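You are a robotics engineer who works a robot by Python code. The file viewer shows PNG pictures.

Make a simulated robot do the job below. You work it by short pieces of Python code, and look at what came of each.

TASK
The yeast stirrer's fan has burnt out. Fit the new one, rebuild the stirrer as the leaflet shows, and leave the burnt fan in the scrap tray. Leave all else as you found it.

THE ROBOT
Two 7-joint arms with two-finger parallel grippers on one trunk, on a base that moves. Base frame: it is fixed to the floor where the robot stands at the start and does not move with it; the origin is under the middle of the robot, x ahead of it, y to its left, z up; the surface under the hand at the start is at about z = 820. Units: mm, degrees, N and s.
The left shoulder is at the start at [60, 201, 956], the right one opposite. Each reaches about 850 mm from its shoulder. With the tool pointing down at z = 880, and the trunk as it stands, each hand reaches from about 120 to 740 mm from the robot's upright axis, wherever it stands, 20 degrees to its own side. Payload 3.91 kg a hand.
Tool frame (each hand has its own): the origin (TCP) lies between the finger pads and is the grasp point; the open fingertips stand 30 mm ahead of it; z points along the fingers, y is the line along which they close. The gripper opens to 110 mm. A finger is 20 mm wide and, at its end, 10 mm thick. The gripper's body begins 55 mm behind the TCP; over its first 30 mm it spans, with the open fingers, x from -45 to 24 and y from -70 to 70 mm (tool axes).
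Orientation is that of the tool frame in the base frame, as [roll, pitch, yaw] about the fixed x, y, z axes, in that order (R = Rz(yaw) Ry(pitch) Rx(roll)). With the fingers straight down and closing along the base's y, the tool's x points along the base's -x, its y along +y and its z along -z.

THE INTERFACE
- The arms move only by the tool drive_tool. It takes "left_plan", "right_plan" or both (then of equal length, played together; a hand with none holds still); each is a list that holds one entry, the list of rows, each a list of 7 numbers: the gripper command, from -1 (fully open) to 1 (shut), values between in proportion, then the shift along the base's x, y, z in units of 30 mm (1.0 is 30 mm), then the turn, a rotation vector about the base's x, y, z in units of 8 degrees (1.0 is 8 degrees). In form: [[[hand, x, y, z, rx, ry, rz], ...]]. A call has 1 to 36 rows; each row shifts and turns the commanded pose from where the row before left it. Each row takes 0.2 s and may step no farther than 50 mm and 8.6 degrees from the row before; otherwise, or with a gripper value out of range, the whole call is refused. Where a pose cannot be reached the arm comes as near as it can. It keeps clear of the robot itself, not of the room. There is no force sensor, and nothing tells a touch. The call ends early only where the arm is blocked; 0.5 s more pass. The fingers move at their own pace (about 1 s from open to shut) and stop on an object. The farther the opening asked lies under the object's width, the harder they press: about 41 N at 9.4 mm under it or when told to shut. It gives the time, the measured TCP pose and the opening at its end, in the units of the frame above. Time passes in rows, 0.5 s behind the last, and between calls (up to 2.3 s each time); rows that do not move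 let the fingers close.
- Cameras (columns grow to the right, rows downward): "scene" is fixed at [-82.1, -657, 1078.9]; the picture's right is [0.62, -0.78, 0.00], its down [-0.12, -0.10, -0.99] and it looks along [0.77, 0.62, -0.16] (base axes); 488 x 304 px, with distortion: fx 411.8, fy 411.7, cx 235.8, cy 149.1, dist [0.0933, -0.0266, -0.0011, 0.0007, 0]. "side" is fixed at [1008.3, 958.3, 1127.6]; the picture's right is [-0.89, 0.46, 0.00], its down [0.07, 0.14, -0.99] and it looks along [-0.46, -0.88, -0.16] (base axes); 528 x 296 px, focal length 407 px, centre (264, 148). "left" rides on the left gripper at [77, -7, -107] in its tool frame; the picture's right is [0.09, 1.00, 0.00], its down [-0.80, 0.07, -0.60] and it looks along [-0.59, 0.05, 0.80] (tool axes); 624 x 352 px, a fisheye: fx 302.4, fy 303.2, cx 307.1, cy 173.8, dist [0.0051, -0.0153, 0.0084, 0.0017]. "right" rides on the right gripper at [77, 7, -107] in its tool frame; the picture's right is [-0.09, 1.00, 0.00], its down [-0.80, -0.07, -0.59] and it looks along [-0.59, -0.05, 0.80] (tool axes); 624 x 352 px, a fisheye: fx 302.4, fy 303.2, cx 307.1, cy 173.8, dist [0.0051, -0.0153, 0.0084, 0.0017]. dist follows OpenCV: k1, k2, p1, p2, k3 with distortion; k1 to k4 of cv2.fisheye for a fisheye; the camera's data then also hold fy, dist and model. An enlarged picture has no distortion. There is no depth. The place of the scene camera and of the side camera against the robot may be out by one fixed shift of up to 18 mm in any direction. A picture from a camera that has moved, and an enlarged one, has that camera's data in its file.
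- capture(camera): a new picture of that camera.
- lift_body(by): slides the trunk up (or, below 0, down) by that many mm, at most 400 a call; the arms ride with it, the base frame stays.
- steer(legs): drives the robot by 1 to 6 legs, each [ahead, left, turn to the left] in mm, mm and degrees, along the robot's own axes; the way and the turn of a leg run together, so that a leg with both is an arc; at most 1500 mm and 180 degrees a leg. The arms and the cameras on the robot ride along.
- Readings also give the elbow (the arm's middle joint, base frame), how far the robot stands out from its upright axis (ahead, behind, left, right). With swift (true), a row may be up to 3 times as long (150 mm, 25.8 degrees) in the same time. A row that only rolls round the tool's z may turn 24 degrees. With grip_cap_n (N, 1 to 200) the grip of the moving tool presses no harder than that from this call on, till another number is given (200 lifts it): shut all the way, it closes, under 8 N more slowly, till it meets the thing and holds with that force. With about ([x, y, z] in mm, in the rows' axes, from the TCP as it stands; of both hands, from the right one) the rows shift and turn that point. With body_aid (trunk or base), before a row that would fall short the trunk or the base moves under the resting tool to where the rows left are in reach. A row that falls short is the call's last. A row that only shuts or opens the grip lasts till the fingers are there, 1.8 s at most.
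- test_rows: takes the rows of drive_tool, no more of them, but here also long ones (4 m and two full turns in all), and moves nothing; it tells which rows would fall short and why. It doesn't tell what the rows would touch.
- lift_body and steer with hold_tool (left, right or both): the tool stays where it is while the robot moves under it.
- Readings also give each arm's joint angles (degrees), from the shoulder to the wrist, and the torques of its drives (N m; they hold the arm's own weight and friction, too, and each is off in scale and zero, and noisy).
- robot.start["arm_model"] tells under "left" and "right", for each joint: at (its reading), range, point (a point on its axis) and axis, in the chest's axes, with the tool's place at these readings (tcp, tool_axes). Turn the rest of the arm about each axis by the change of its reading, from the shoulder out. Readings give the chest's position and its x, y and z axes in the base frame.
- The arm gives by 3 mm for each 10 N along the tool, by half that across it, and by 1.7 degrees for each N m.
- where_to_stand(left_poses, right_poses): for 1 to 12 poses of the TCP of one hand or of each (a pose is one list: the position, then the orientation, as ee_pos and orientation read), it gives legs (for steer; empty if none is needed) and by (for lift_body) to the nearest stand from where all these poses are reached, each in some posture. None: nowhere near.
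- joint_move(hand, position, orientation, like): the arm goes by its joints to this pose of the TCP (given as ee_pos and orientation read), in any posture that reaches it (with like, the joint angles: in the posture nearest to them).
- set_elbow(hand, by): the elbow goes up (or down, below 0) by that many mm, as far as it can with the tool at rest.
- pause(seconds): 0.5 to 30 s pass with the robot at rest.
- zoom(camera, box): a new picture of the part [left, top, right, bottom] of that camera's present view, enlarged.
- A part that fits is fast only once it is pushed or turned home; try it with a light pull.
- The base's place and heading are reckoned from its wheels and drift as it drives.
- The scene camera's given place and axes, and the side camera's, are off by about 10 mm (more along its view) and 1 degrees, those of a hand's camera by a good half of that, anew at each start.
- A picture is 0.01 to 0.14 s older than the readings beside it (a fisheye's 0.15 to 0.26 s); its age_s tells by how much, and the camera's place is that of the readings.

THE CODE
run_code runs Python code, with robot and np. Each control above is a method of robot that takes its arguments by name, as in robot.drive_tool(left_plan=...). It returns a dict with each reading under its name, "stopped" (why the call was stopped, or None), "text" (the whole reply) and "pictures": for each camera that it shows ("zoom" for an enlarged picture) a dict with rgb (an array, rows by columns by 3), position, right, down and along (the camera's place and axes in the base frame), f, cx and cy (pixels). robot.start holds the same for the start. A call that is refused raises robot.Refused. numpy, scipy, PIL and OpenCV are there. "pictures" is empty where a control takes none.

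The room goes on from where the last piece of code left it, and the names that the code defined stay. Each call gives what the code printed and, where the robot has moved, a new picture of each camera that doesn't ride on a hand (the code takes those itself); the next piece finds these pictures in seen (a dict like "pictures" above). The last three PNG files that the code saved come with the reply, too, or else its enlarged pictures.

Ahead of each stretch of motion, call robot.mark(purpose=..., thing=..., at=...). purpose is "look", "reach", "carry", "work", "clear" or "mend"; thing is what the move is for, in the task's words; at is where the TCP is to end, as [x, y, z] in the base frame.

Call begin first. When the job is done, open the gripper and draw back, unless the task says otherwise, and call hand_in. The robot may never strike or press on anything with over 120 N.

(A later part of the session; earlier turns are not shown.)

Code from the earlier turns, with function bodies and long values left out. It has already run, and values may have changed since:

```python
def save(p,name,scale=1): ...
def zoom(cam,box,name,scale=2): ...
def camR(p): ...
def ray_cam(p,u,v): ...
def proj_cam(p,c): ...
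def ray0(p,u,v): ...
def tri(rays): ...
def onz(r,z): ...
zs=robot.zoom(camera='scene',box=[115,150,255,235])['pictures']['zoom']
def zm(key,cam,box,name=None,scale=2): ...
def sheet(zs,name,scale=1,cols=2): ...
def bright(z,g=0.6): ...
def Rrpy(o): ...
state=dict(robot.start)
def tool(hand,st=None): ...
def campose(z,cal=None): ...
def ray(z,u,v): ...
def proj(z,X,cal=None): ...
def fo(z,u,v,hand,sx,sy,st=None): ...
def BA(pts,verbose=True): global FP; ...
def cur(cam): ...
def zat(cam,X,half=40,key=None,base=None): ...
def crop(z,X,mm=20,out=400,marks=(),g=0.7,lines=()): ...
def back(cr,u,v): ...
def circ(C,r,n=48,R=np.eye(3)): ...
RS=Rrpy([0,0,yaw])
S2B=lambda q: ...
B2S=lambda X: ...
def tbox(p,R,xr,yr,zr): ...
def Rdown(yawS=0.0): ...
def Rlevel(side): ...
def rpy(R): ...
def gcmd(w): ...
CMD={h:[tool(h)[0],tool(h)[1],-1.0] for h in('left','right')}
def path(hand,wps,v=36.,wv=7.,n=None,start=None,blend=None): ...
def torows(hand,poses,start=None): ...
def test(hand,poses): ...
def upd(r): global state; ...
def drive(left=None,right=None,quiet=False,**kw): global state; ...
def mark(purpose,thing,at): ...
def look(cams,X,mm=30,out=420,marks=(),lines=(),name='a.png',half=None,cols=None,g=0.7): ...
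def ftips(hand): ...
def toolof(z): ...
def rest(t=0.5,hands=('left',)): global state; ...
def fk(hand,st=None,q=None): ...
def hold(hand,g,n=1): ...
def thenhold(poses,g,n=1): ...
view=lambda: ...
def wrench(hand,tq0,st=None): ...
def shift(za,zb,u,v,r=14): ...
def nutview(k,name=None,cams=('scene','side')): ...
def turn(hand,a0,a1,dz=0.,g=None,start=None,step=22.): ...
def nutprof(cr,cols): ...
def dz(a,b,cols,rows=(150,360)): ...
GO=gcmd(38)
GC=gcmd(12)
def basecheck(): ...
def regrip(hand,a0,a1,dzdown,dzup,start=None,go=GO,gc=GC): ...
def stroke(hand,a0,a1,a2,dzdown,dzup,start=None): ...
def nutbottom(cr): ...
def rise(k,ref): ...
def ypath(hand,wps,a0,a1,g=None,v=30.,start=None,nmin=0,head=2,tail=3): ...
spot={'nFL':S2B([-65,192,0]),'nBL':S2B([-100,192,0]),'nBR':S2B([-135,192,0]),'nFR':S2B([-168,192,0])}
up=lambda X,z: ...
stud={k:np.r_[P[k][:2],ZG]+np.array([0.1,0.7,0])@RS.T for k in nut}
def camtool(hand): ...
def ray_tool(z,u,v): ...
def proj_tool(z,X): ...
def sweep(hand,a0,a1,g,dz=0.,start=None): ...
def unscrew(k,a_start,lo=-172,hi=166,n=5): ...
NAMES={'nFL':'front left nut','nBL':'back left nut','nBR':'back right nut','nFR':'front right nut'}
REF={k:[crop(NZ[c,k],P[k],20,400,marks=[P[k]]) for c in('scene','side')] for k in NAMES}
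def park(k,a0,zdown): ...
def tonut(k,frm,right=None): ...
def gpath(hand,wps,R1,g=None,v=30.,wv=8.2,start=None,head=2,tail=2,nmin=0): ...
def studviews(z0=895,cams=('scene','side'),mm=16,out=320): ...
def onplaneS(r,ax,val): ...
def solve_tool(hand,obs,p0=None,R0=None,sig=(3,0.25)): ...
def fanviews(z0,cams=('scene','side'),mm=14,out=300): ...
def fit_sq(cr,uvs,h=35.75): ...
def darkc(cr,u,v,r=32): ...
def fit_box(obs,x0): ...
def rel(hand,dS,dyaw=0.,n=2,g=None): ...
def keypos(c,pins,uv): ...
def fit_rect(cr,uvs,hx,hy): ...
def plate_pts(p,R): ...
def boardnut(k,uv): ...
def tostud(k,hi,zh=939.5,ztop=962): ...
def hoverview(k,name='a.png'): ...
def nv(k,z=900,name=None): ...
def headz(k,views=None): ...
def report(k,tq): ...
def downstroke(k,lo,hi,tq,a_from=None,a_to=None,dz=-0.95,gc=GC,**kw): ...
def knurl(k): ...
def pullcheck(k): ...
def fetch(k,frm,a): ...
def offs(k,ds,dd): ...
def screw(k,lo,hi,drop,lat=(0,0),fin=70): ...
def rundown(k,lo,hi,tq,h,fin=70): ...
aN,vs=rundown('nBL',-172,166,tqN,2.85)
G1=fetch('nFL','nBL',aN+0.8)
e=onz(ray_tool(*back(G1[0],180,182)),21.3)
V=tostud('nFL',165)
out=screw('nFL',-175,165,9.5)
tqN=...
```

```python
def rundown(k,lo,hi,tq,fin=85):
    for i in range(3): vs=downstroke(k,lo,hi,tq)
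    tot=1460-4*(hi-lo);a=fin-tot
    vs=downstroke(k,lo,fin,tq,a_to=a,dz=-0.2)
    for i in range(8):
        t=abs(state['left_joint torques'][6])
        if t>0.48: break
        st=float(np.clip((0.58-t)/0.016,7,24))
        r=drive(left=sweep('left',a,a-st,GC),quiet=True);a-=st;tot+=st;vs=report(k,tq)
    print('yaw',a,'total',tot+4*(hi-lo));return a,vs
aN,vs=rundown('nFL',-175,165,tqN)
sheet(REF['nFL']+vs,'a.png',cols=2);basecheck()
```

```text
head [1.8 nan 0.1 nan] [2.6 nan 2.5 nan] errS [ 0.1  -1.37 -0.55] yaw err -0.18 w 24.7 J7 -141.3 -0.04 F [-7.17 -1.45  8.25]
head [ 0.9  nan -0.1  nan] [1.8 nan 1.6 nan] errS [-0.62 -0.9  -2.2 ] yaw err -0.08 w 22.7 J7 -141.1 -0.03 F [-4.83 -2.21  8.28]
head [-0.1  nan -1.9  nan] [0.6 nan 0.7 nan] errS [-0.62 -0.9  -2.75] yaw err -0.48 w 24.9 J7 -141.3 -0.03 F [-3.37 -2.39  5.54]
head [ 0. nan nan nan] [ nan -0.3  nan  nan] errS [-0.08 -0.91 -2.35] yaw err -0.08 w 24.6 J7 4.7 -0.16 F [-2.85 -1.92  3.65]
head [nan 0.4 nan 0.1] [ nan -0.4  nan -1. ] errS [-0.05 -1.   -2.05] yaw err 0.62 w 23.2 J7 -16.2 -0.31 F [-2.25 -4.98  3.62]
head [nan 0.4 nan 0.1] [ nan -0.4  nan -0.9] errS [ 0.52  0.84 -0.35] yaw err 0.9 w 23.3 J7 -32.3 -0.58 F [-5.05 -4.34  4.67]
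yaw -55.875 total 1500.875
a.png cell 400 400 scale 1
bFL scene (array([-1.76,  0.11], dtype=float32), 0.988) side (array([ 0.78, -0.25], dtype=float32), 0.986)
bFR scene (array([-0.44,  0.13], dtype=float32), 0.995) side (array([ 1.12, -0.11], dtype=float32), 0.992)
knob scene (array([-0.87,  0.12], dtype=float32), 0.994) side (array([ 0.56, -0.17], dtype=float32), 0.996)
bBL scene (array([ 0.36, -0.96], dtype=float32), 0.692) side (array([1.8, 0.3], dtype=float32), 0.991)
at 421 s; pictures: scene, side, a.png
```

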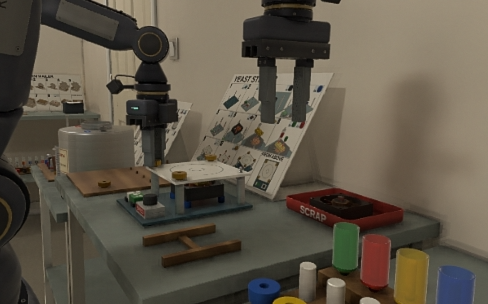

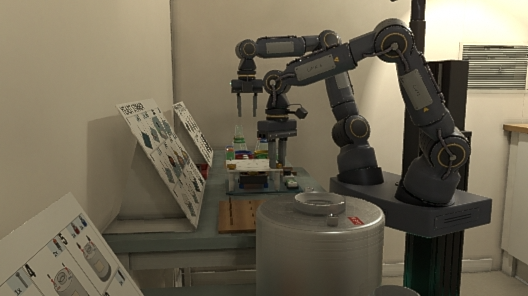

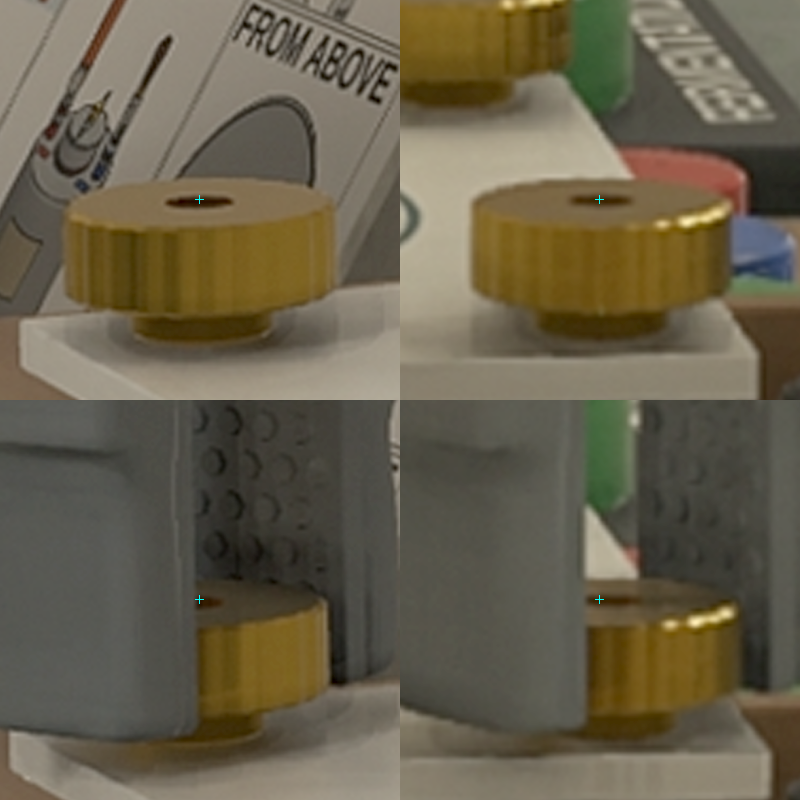

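```python
v=pullcheck('nFL')
spot['nBR']=spot['nBR']+np.array([-1.3,0,0])@RS.T
G1=fetch('nBR','nFL',aN+0.8)
sheet(G1+REF['nFL']+nutview('nFL')+nv('nBR'),'b.png',cols=2)
```

```text
head [nan 0.3 nan 0.2] [ nan -0.4  nan -1.1] errS [ 0.55  0.74 -3.35] yaw err -0.1 w 23.3 J7 -32.4 0.01 F [-0.17 -0.61  6.4 ]
left t 425.3 S [-136.54  190.11  859.4 ] errS [-0.24 -1.89 -1.6 ] rotS [-0.1   0.2  -0.18] w 38.2 
  q [-23.1, 31.1, -9.0, 102.6, -18.3, 53.5, 5.2] tq [-3.17, -10.77, 1.32, -5.23, -0.02, 0.01, -0.04]
b.png cell 400 400 scale 1
at 425 s; pictures: scene, side, b.png
```

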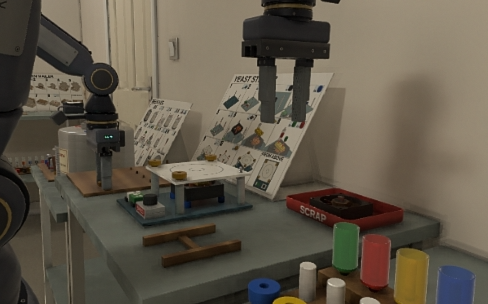

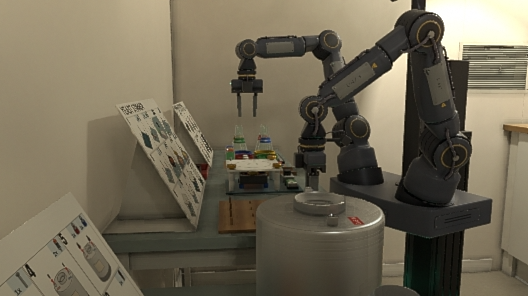

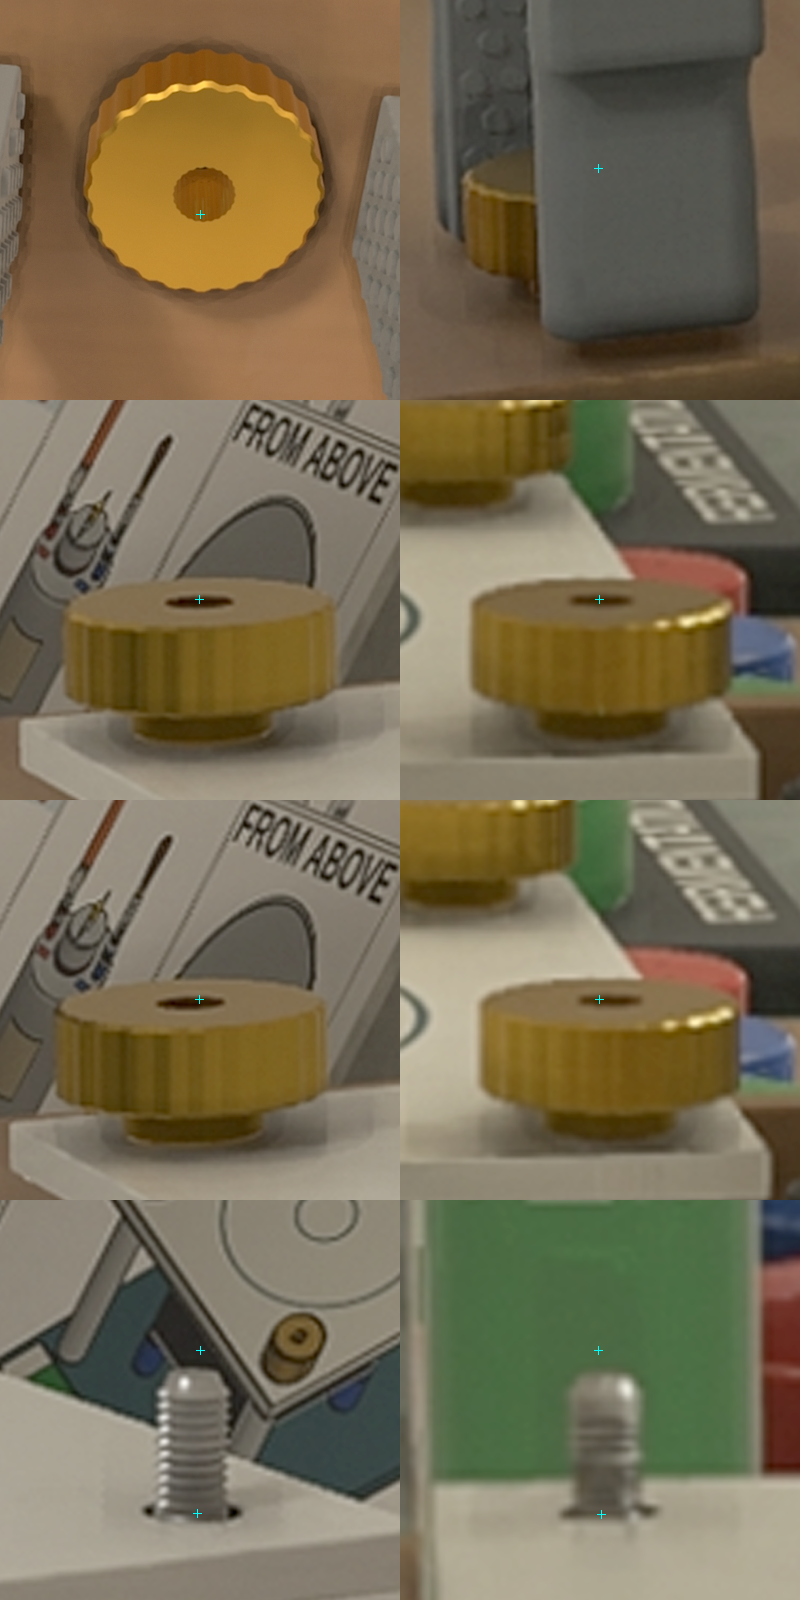

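```python
e=onz(ray_tool(*back(G1[0],204,194)),19.7);print(e,B2S(toolof(G1[0]['z'])[0]),B2S(fk('left')[0]),B2S(CMD['left'][0]))
CMD['left'][0]=CMD['left'][0]+np.array([0,-1.0,-1.8])@RS.T
r=drive(left=rel('left',[-e[0]*0.8 if abs(e[0])>0.8 else 0,e[1]*0.8,2.0],n=1))
stud['nBR']=stud['nBR']+np.array([-1.0,0.5,0])@RS.T
V=tostud('nBR',155,zh=940)
```

```text
[ 1.38  0.78 19.7 ] [-137.07  191.41  858.22] [-138.71  191.95  860.61] [-136.3  192.   861. ]
left t 426.0 S [-137.49  191.67  862.2 ] errS [-0.08  0.04  1.  ] rotS [-0.1   0.1  -0.18] w 38.2 
  q [-23.2, 30.7, -9.0, 102.5, -18.3, 53.8, 5.1] tq [-4.01, -10.09, 1.26, -4.85, 0.02, -0.1, 0.04]
left t 432.4 S [ 62.64 -61.93 942.5 ] errS [-0.53  0.76  2.5 ] rotS [ 0.22  0.23 -0.28] w 24.6 
  q [-46.2, 78.6, -30.1, 17.0, 13.4, 98.8, 170.2] tq [-5.16, -19.68, -0.96, -6.1, -0.02, -0.12, -0.02]
a.png cell 640 640 scale 1
at 432 s; pictures: scene, side, a.png
```

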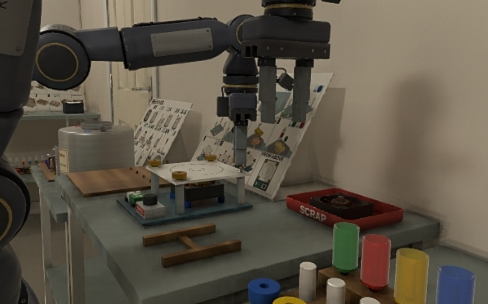

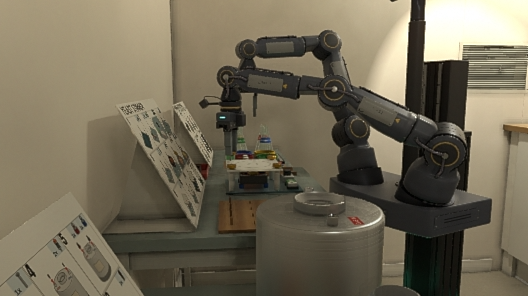

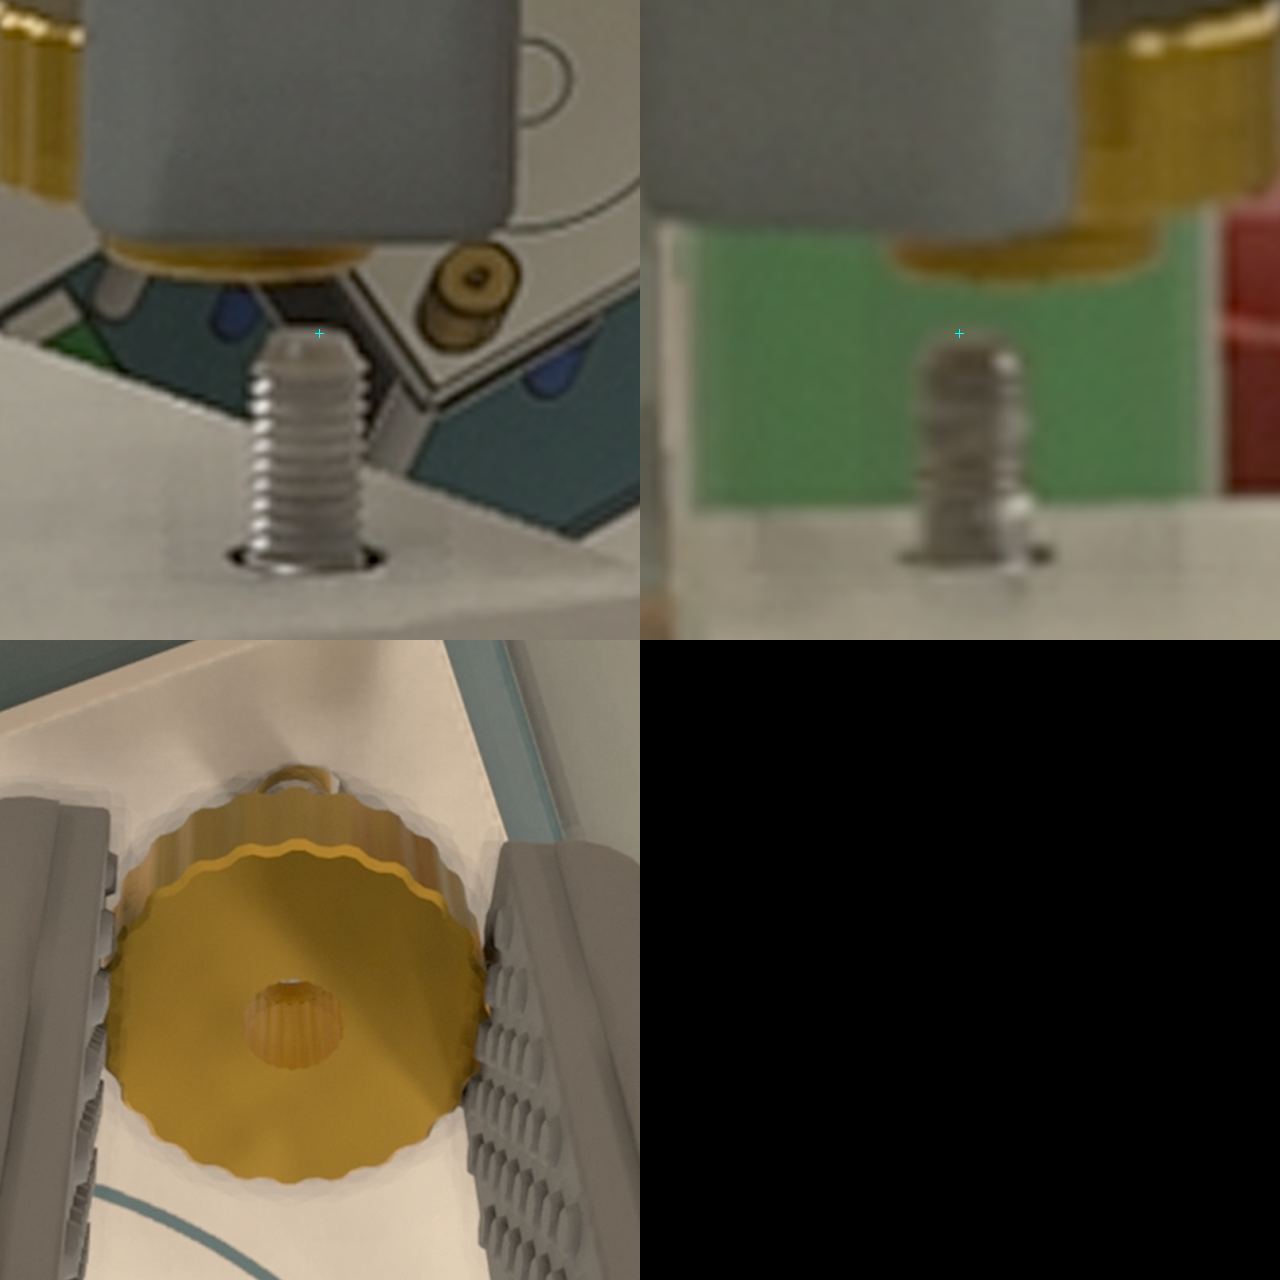

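```python
o=offs('nBR',-3.6,2.7);print(o,'in hand',onz(ray_tool(*back(V[2],293,385)),22.7))
r=drive(left=rel('left',[-o[0],-o[1],-2.3],n=2));V=hoverview('nBR')
```

```text
[-2.67  2.54] in hand [-1.61  0.14 22.7 ]
left t 433.0 S [ 66.05 -65.1  938.9 ] errS [0.21 0.13 1.2 ] rotS [ 0.26  0.32 -0.28] w 24.6 
  q [-45.3, 80.8, -29.9, 12.7, 13.6, 100.7, 170.9] tq [-4.77, -20.15, -0.76, -6.18, 0.05, -0.09, 0.05]
a.png cell 640 640 scale 1
at 433 s; pictures: scene, side, a.png
```

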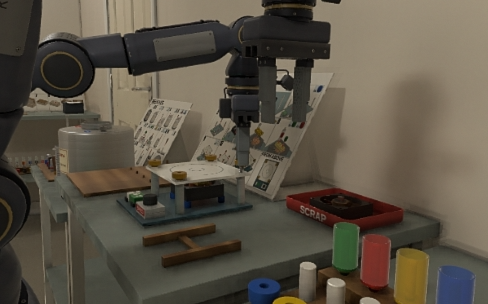

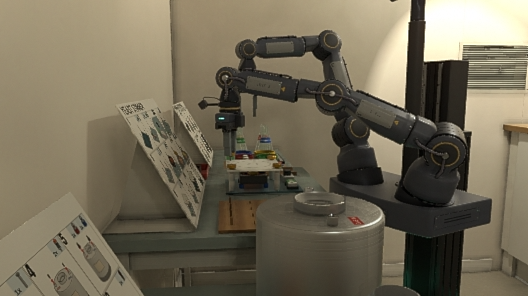

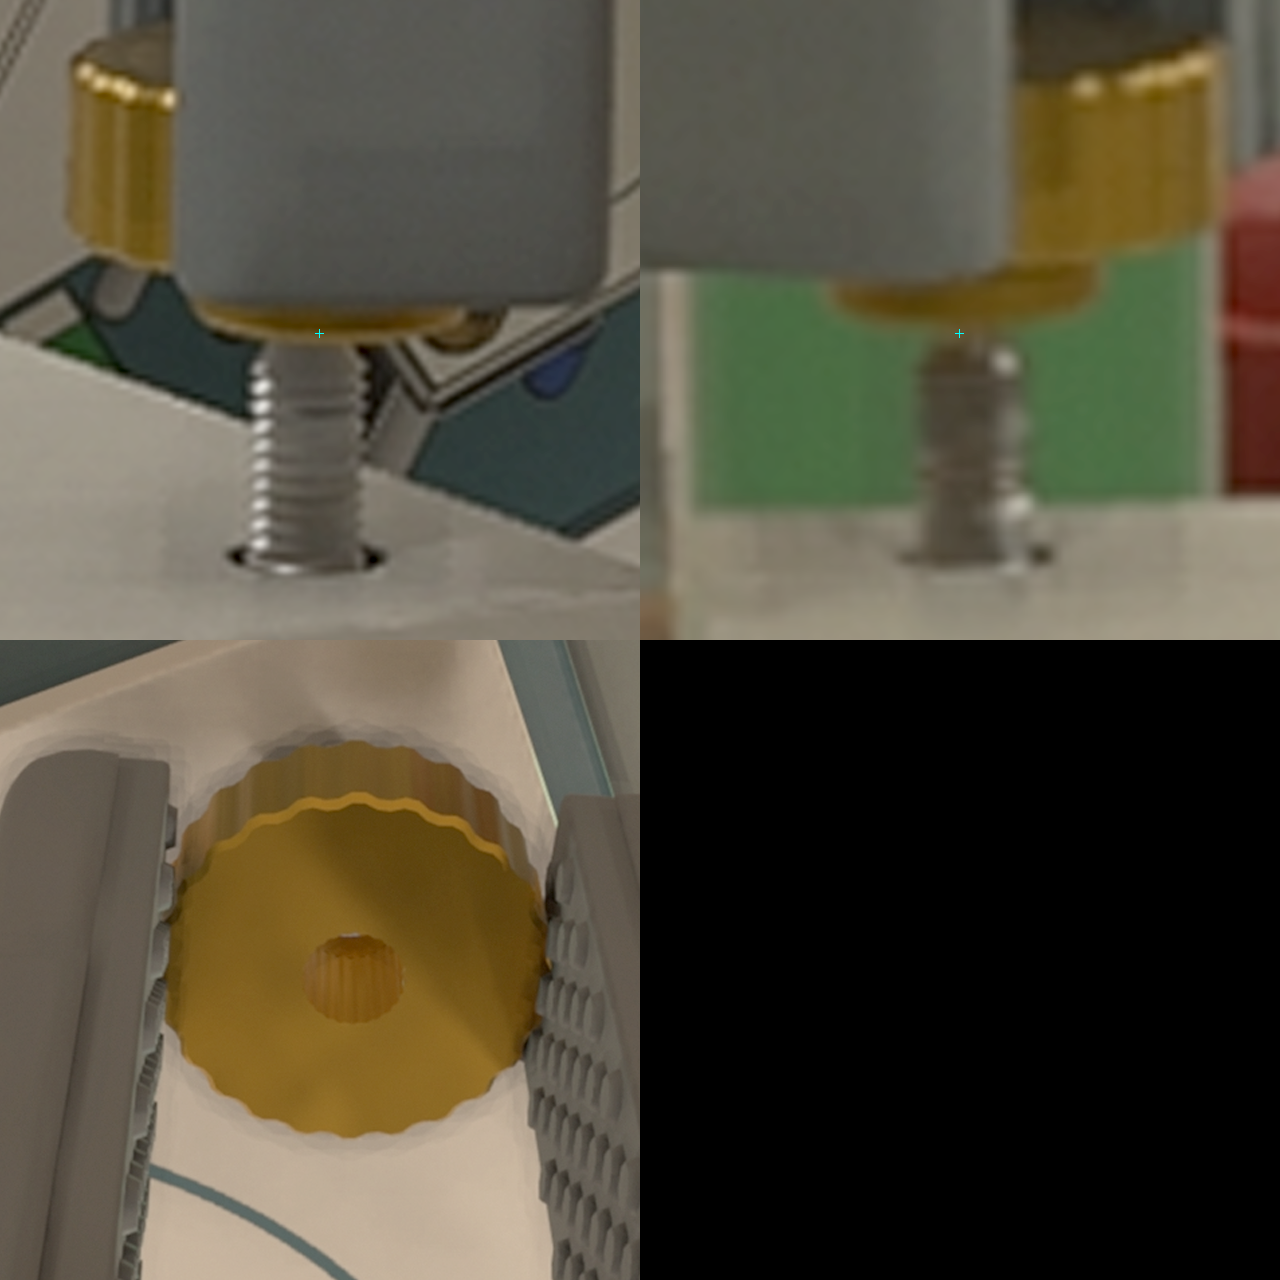

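```python
o=offs('nBR',0.9,-0.3);print(o)
off=CMD['left'][1]@np.array([-1.55,0.1,0]);print(off)
pz=turn('left',155,-184,step=23)
try:
    t=robot.test_rows(left_plan=[torows('left',pz)],about=[float(a) for a in off]);print(t['text'])
except Exception as ex: print('refused',ex)
```

```text
[ 0.29 -1.27]
[-1.14  1.06  0.  ]
every row is in reach
at 433 s; pictures: scene, side
```

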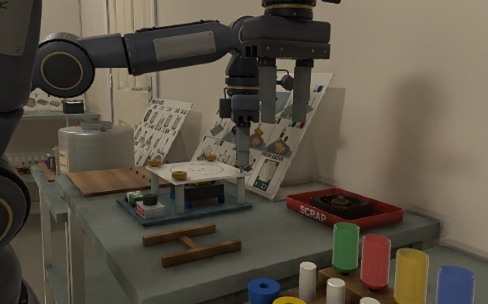

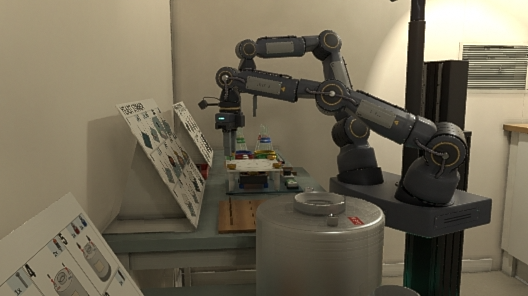

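```python
k='nBR';tqN=state['left_joint torques'];mark('work',NAMES[k],up(stud[k],925))
pz=rel('left',[-0.3,1.1,-0.4],n=1);pz+=path('left',[(pz[-1][0]+[0,0,-5.1],None,None)],n=3,start=pz[-1])
r=drive(left=pz,quiet=True);f=wrench('left',tqN);vs=nv(k);print('entered',f[:3])
if f[2]>-4.5:
    r=drive(left=rel('left',[0,0,-3.7],n=2),quiet=True);vs+=report(k,tqN)
    pz=sweep('left',155,-184,GC,-1.2)
    try:
        r=drive(left=pz,quiet=True,about=[float(a) for a in off])
        AX=CMD['left'][0]+off;CMD['left'][0]=AX-Rrpy([0,0,-339])@off
        vs+=report(k,tqN)
    except robot.Refused as ex: print('refused',ex)
sheet(vs,'a.png',cols=2)
```

```text
entered [ 0.39 -0.35 -0.21]
head [3.9 nan nan nan] [nan 3.7 nan 3.8] errS [-0.25  1.21  1.1 ] yaw err -0.28 w 24.6 J7 170.3 -0.01 F [-1.96  0.36 -4.79]
head [3.  nan 3.1 nan] [nan 2.9 nan nan] errS [1.47 1.48 2.2 ] yaw err -0.18 w 24.6 J7 -164.0 -0.06 F [ 3.29 -0.77 -2.71]
a.png cell 400 400 scale 1
at 438 s; pictures: scene, side, a.png
```

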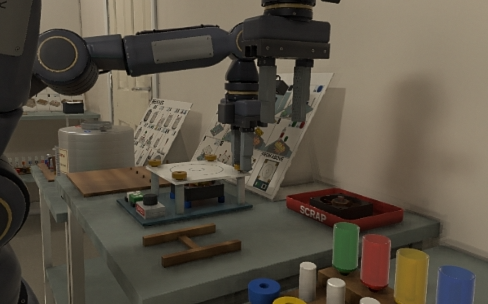

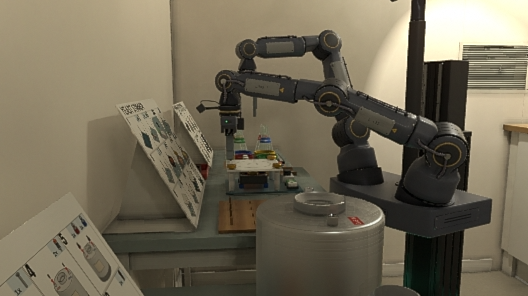

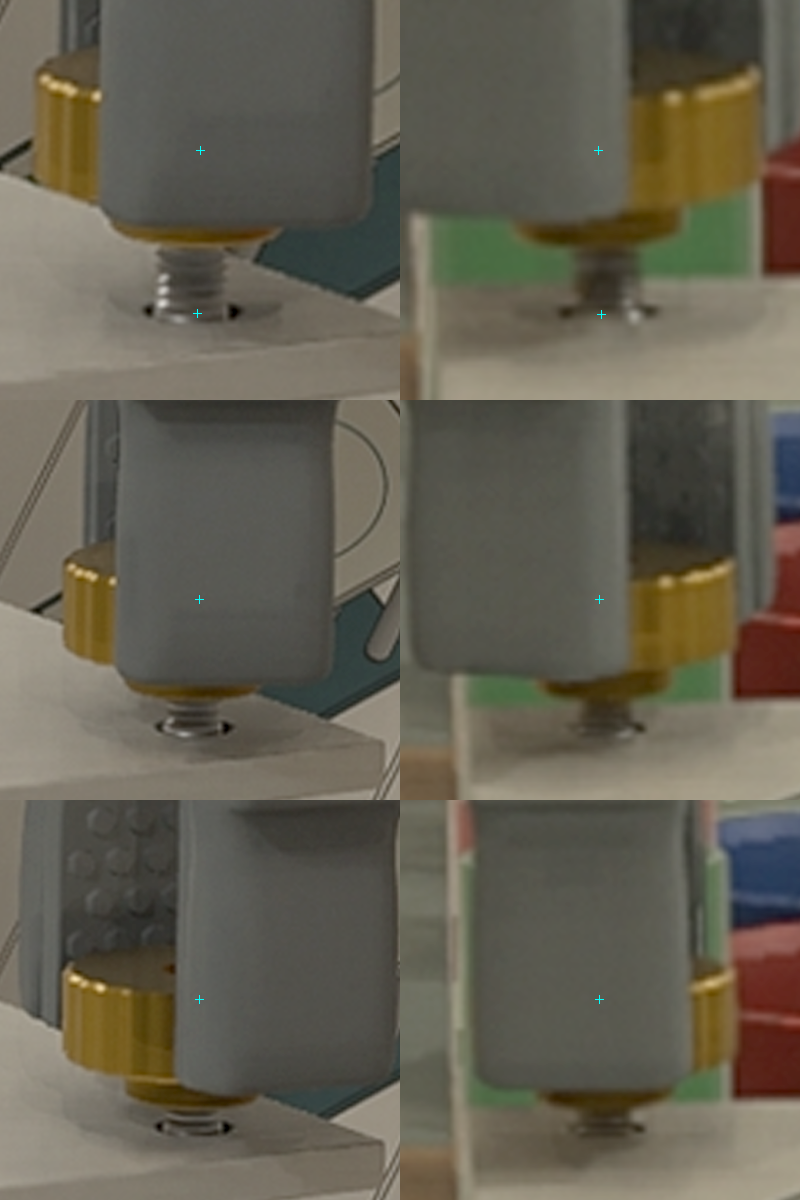

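```python
lo,hi=-184,155
pz=hold('left',GO);pz+=sweep('left',lo,hi,GO,-1.9,start=(up(AX,pz[-1][0][2]),pz[-1][1],GO));pz=thenhold(pz,GC)
pz+=sweep('left',hi,lo,GC,0,start=pz[-1]);r=drive(left=pz,quiet=True);vs=report(k,tqN)
for i in range(2): vs=downstroke(k,lo,hi,tqN)
fin=85;tot=1462-4*(hi-lo);aN=fin-tot
vs=downstroke(k,lo,fin,tqN,a_to=aN,dz=-0.2)
for i in range(8):
    t=abs(state['left_joint torques'][6])
    if t>0.48: break
    st=float(np.clip((0.58-t)/0.016,7,24))
    r=drive(left=sweep('left',aN,aN-st,GC),quiet=True);aN-=st;tot+=st;vs=report(k,tqN)
print('yaw',aN,'total',tot+4*(hi-lo))
sheet(REF[k]+vs,'a.png',cols=2);basecheck()
```

```text
head [2.  nan 2.2 nan] [nan 2.9 nan nan] errS [ 0.73 -0.08  0.8 ] yaw err -0.28 w 23.1 J7 -163.5 -0.04 F [ 3.99 -1.37  3.55]
head [1.  nan 1.2 nan] [nan  2. nan nan] errS [-0.02  2.09  0.35] yaw err -0.48 w 24.7 J7 -164.1 0.1 F [ 2.06 -1.47  1.54]
head [ 0.   nan -1.6  nan] [0.7 nan nan nan] errS [-0.41  1.72 -1.1 ] yaw err -0.28 w 23.1 J7 -163.3 -0.02 F [0.46 0.3  2.66]
head [-0.1  nan  nan  nan] [ nan -0.2  nan -0.2] errS [-0.44  0.96 -0.3 ] yaw err 0.22 w 23.1 J7 -2.6 -0.3 F [ 0.26  1.14 -0.22]
head [nan 0.4 nan 0.8] [ nan -0.3  nan -0.4] errS [-0.51  1.15 -0.3 ] yaw err 0.82 w 22.8 J7 -19.3 -0.51 F [0.86 0.55 0.06]
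yaw -38.5 total 1479.5
a.png cell 400 400 scale 1
bFL scene (array([-1.08,  1.6 ], dtype=float32), 0.929) side (array([ 0.75, -0.56], dtype=float32), 0.98)
bFR scene (array([-0.41,  0.08], dtype=float32), 0.997) side (array([ 0.89, -0.2 ], dtype=float32), 0.98)
knob scene (array([-0.22, -0.12], dtype=float32), 0.994) side (array([ 0.35, -0.15], dtype=float32), 0.994)
bBL scene (array([ 0.32, -1.03], dtype=float32), 0.722) side (array([1.8 , 0.34], dtype=float32), 0.991)
at 469 s; pictures: scene, side, a.png
```

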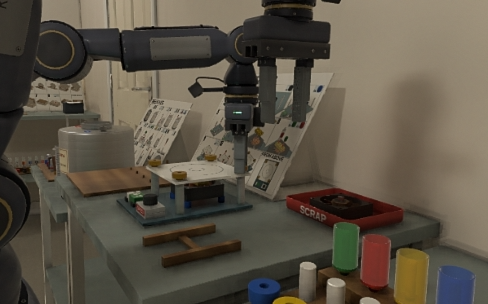

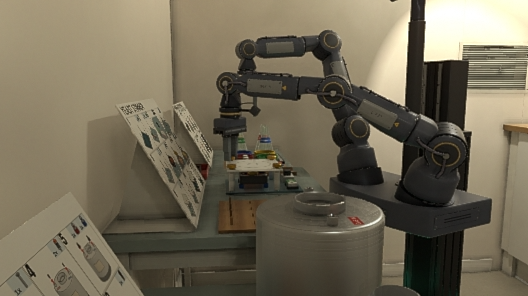

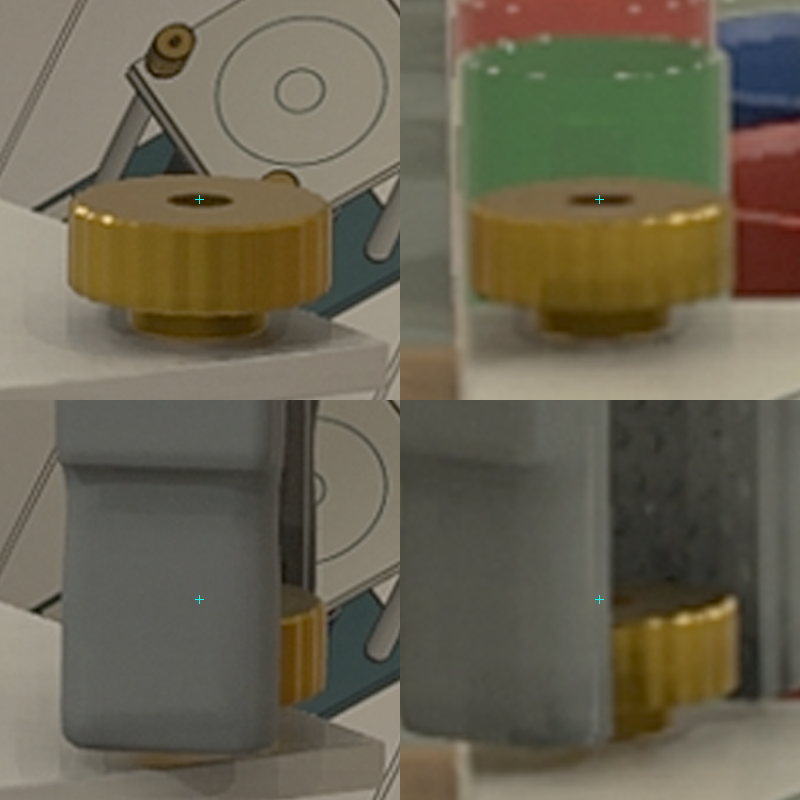

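```python
v=pullcheck('nBR')
END=S2B([-90,150,1040]);mark('clear',NAMES['nBR'],END)
pz=hold('left',GO)
w=ypath('left',[up(CMD['left'][0],946),up(S2B([25,-5,0]),965),END],aN+0.8,0,start=pz[-1],head=2,tail=1)
pz+=[(p,R,GO if i<3 else -1.0) for i,(p,R,g) in enumerate(w)]
t=robot.test_rows(left_plan=[torows('left',pz)]);print(t['text'])
if 'every row' in t['text']:
    r=drive(left=pz,right=hold('right',-1.0,len(pz)))
    zs9=zm('e1','scene',[115,150,255,235]);zd9=zm('e2','side',[215,145,310,200])
    sheet([bright(zs),bright(zs9)],'a.png',2.2,cols=1)
    sheet([c for k in NAMES for c in (REF[k][0],nutview(k)[0])],'b.png',0.8,cols=4)
    sheet([bright(zd9),bright(zm('e3','scene',[135,180,410,275]))],'c.png',2.2,cols=1)
```

```text
head [nan 0.4 nan 0.7] [ nan -0.3  nan -0.3] errS [-0.47  1.06 -3.2 ] yaw err -0.28 w 22.8 J7 -19.5 -0.05 F [ 1.19 -0.13  6.89]
every row is in reach
left t 474.0 S [ -91.52  151.69 1042.4 ] errS [-1.52  1.69  2.4 ] rotS [-0.2  -0.1   0.02] w 109.9 
  q [-44.6, 30.8, -25.5, 73.6, -5.7, 85.6, 0.7] tq [-3.18, -9.33, 0.4, -6.48, -0.01, 0.01, -0.04]
right t 474.0 S [  -0.38 -278.28 1040.7 ] errS [-0.38  1.72  0.7 ] rotS [ 0.1   0.2  -0.13] w 110.1 
  q [7.6, 5.2, -1.9, 86.1, -19.5, 85.6, -76.9] tq [-3.24, -7.27, 2.18, -8.84, -0.02, -0.04, -0.01]
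a.png cell 488 308 scale 2.2
b.png cell 400 400 scale 0.8
c.png cell 528 308 scale 2.2
at 474 s; pictures: scene, side, a.png, b.png, c.png
```

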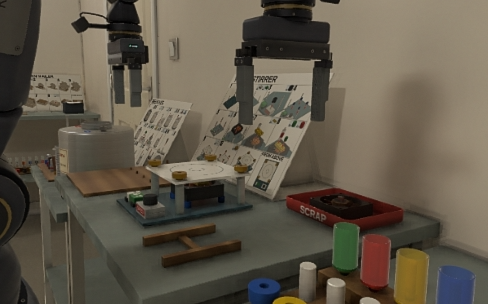

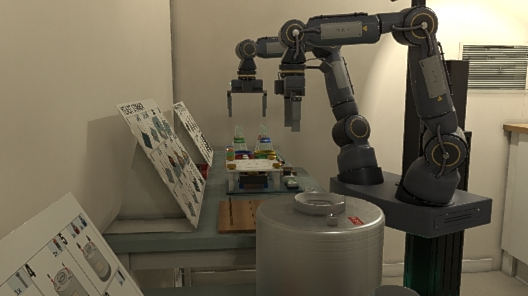

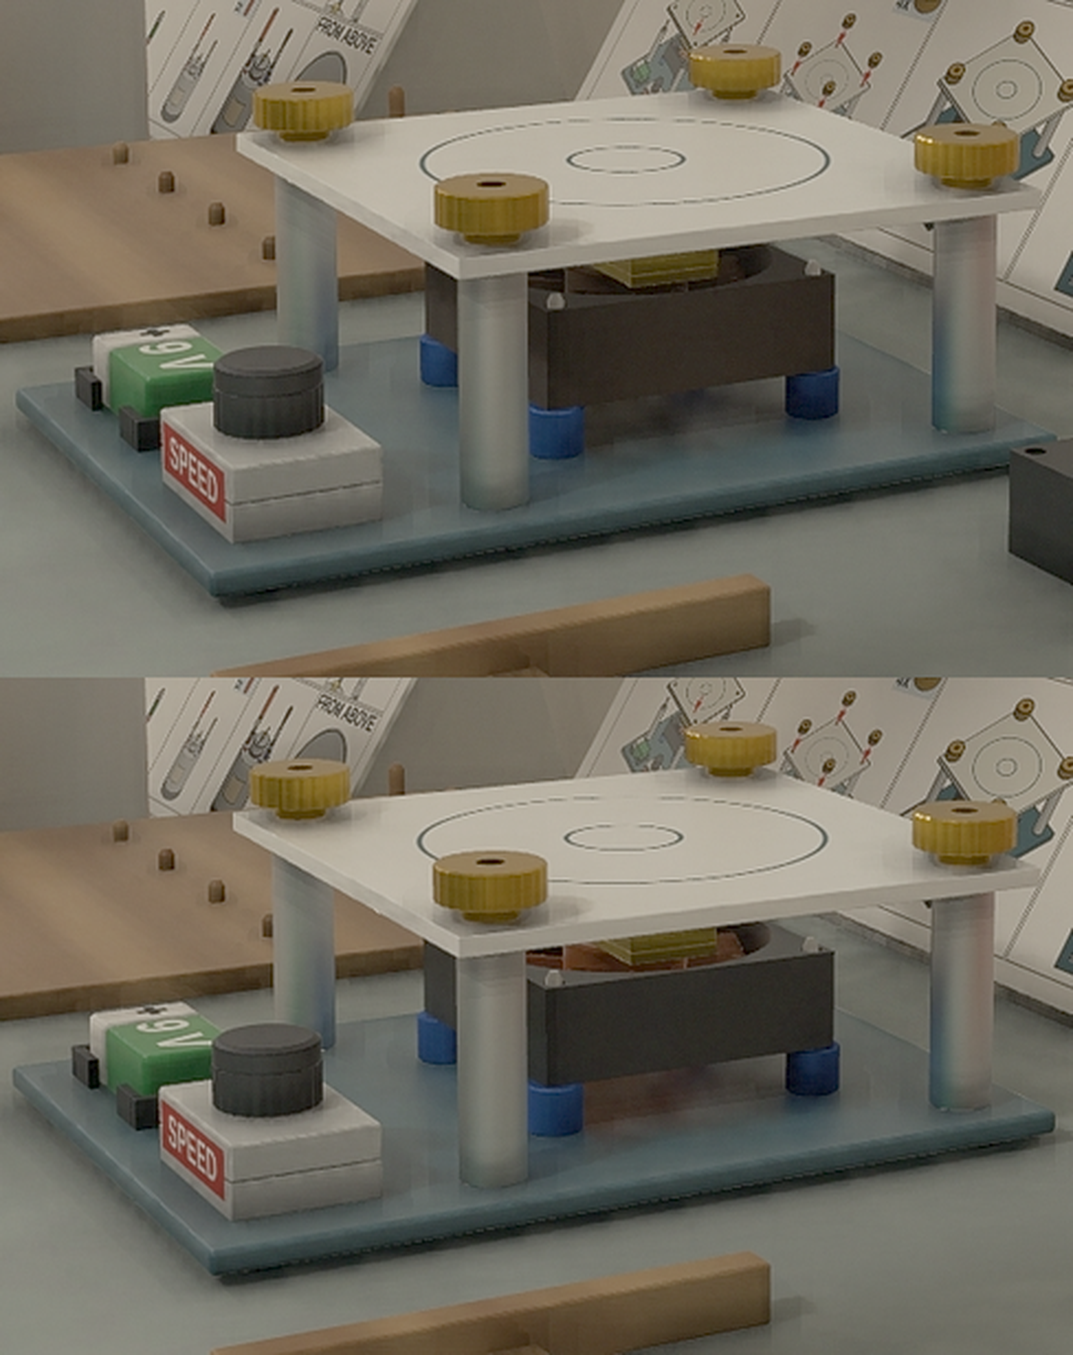

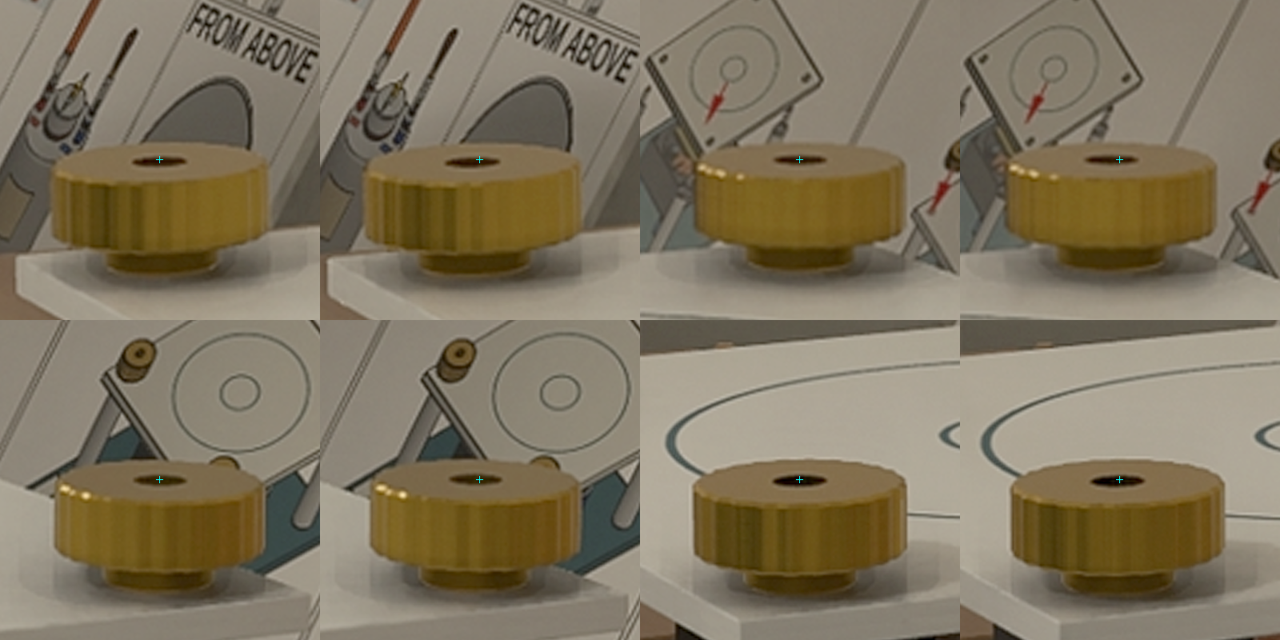

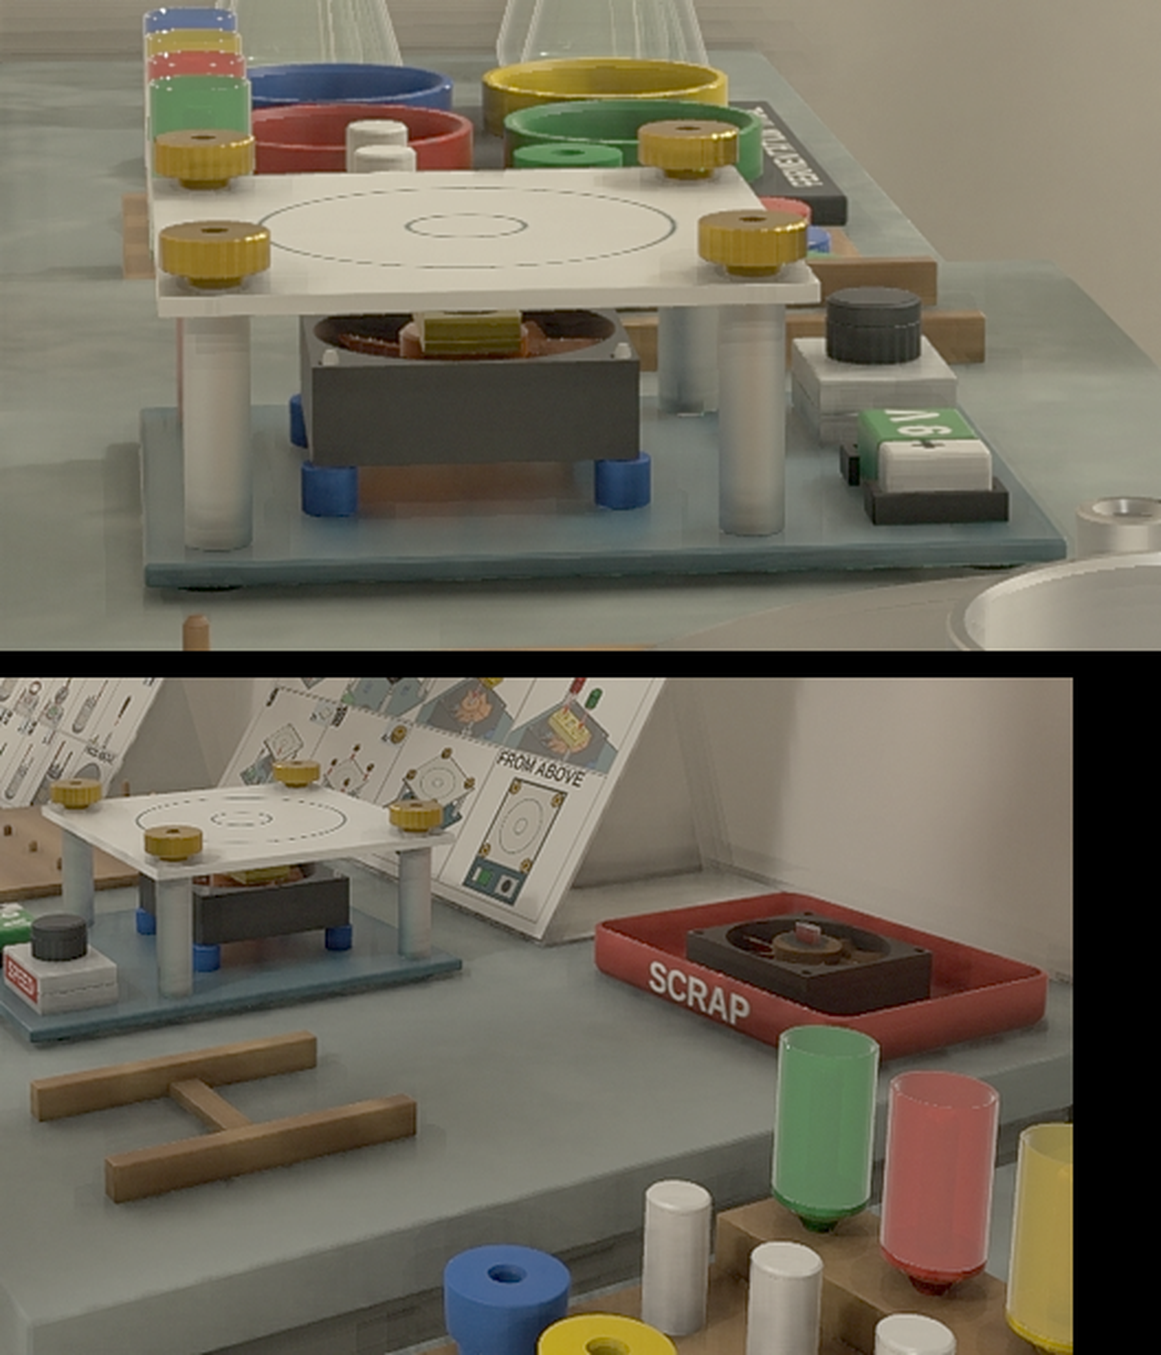

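Request:
hand_in()

```text
Handed in.
```

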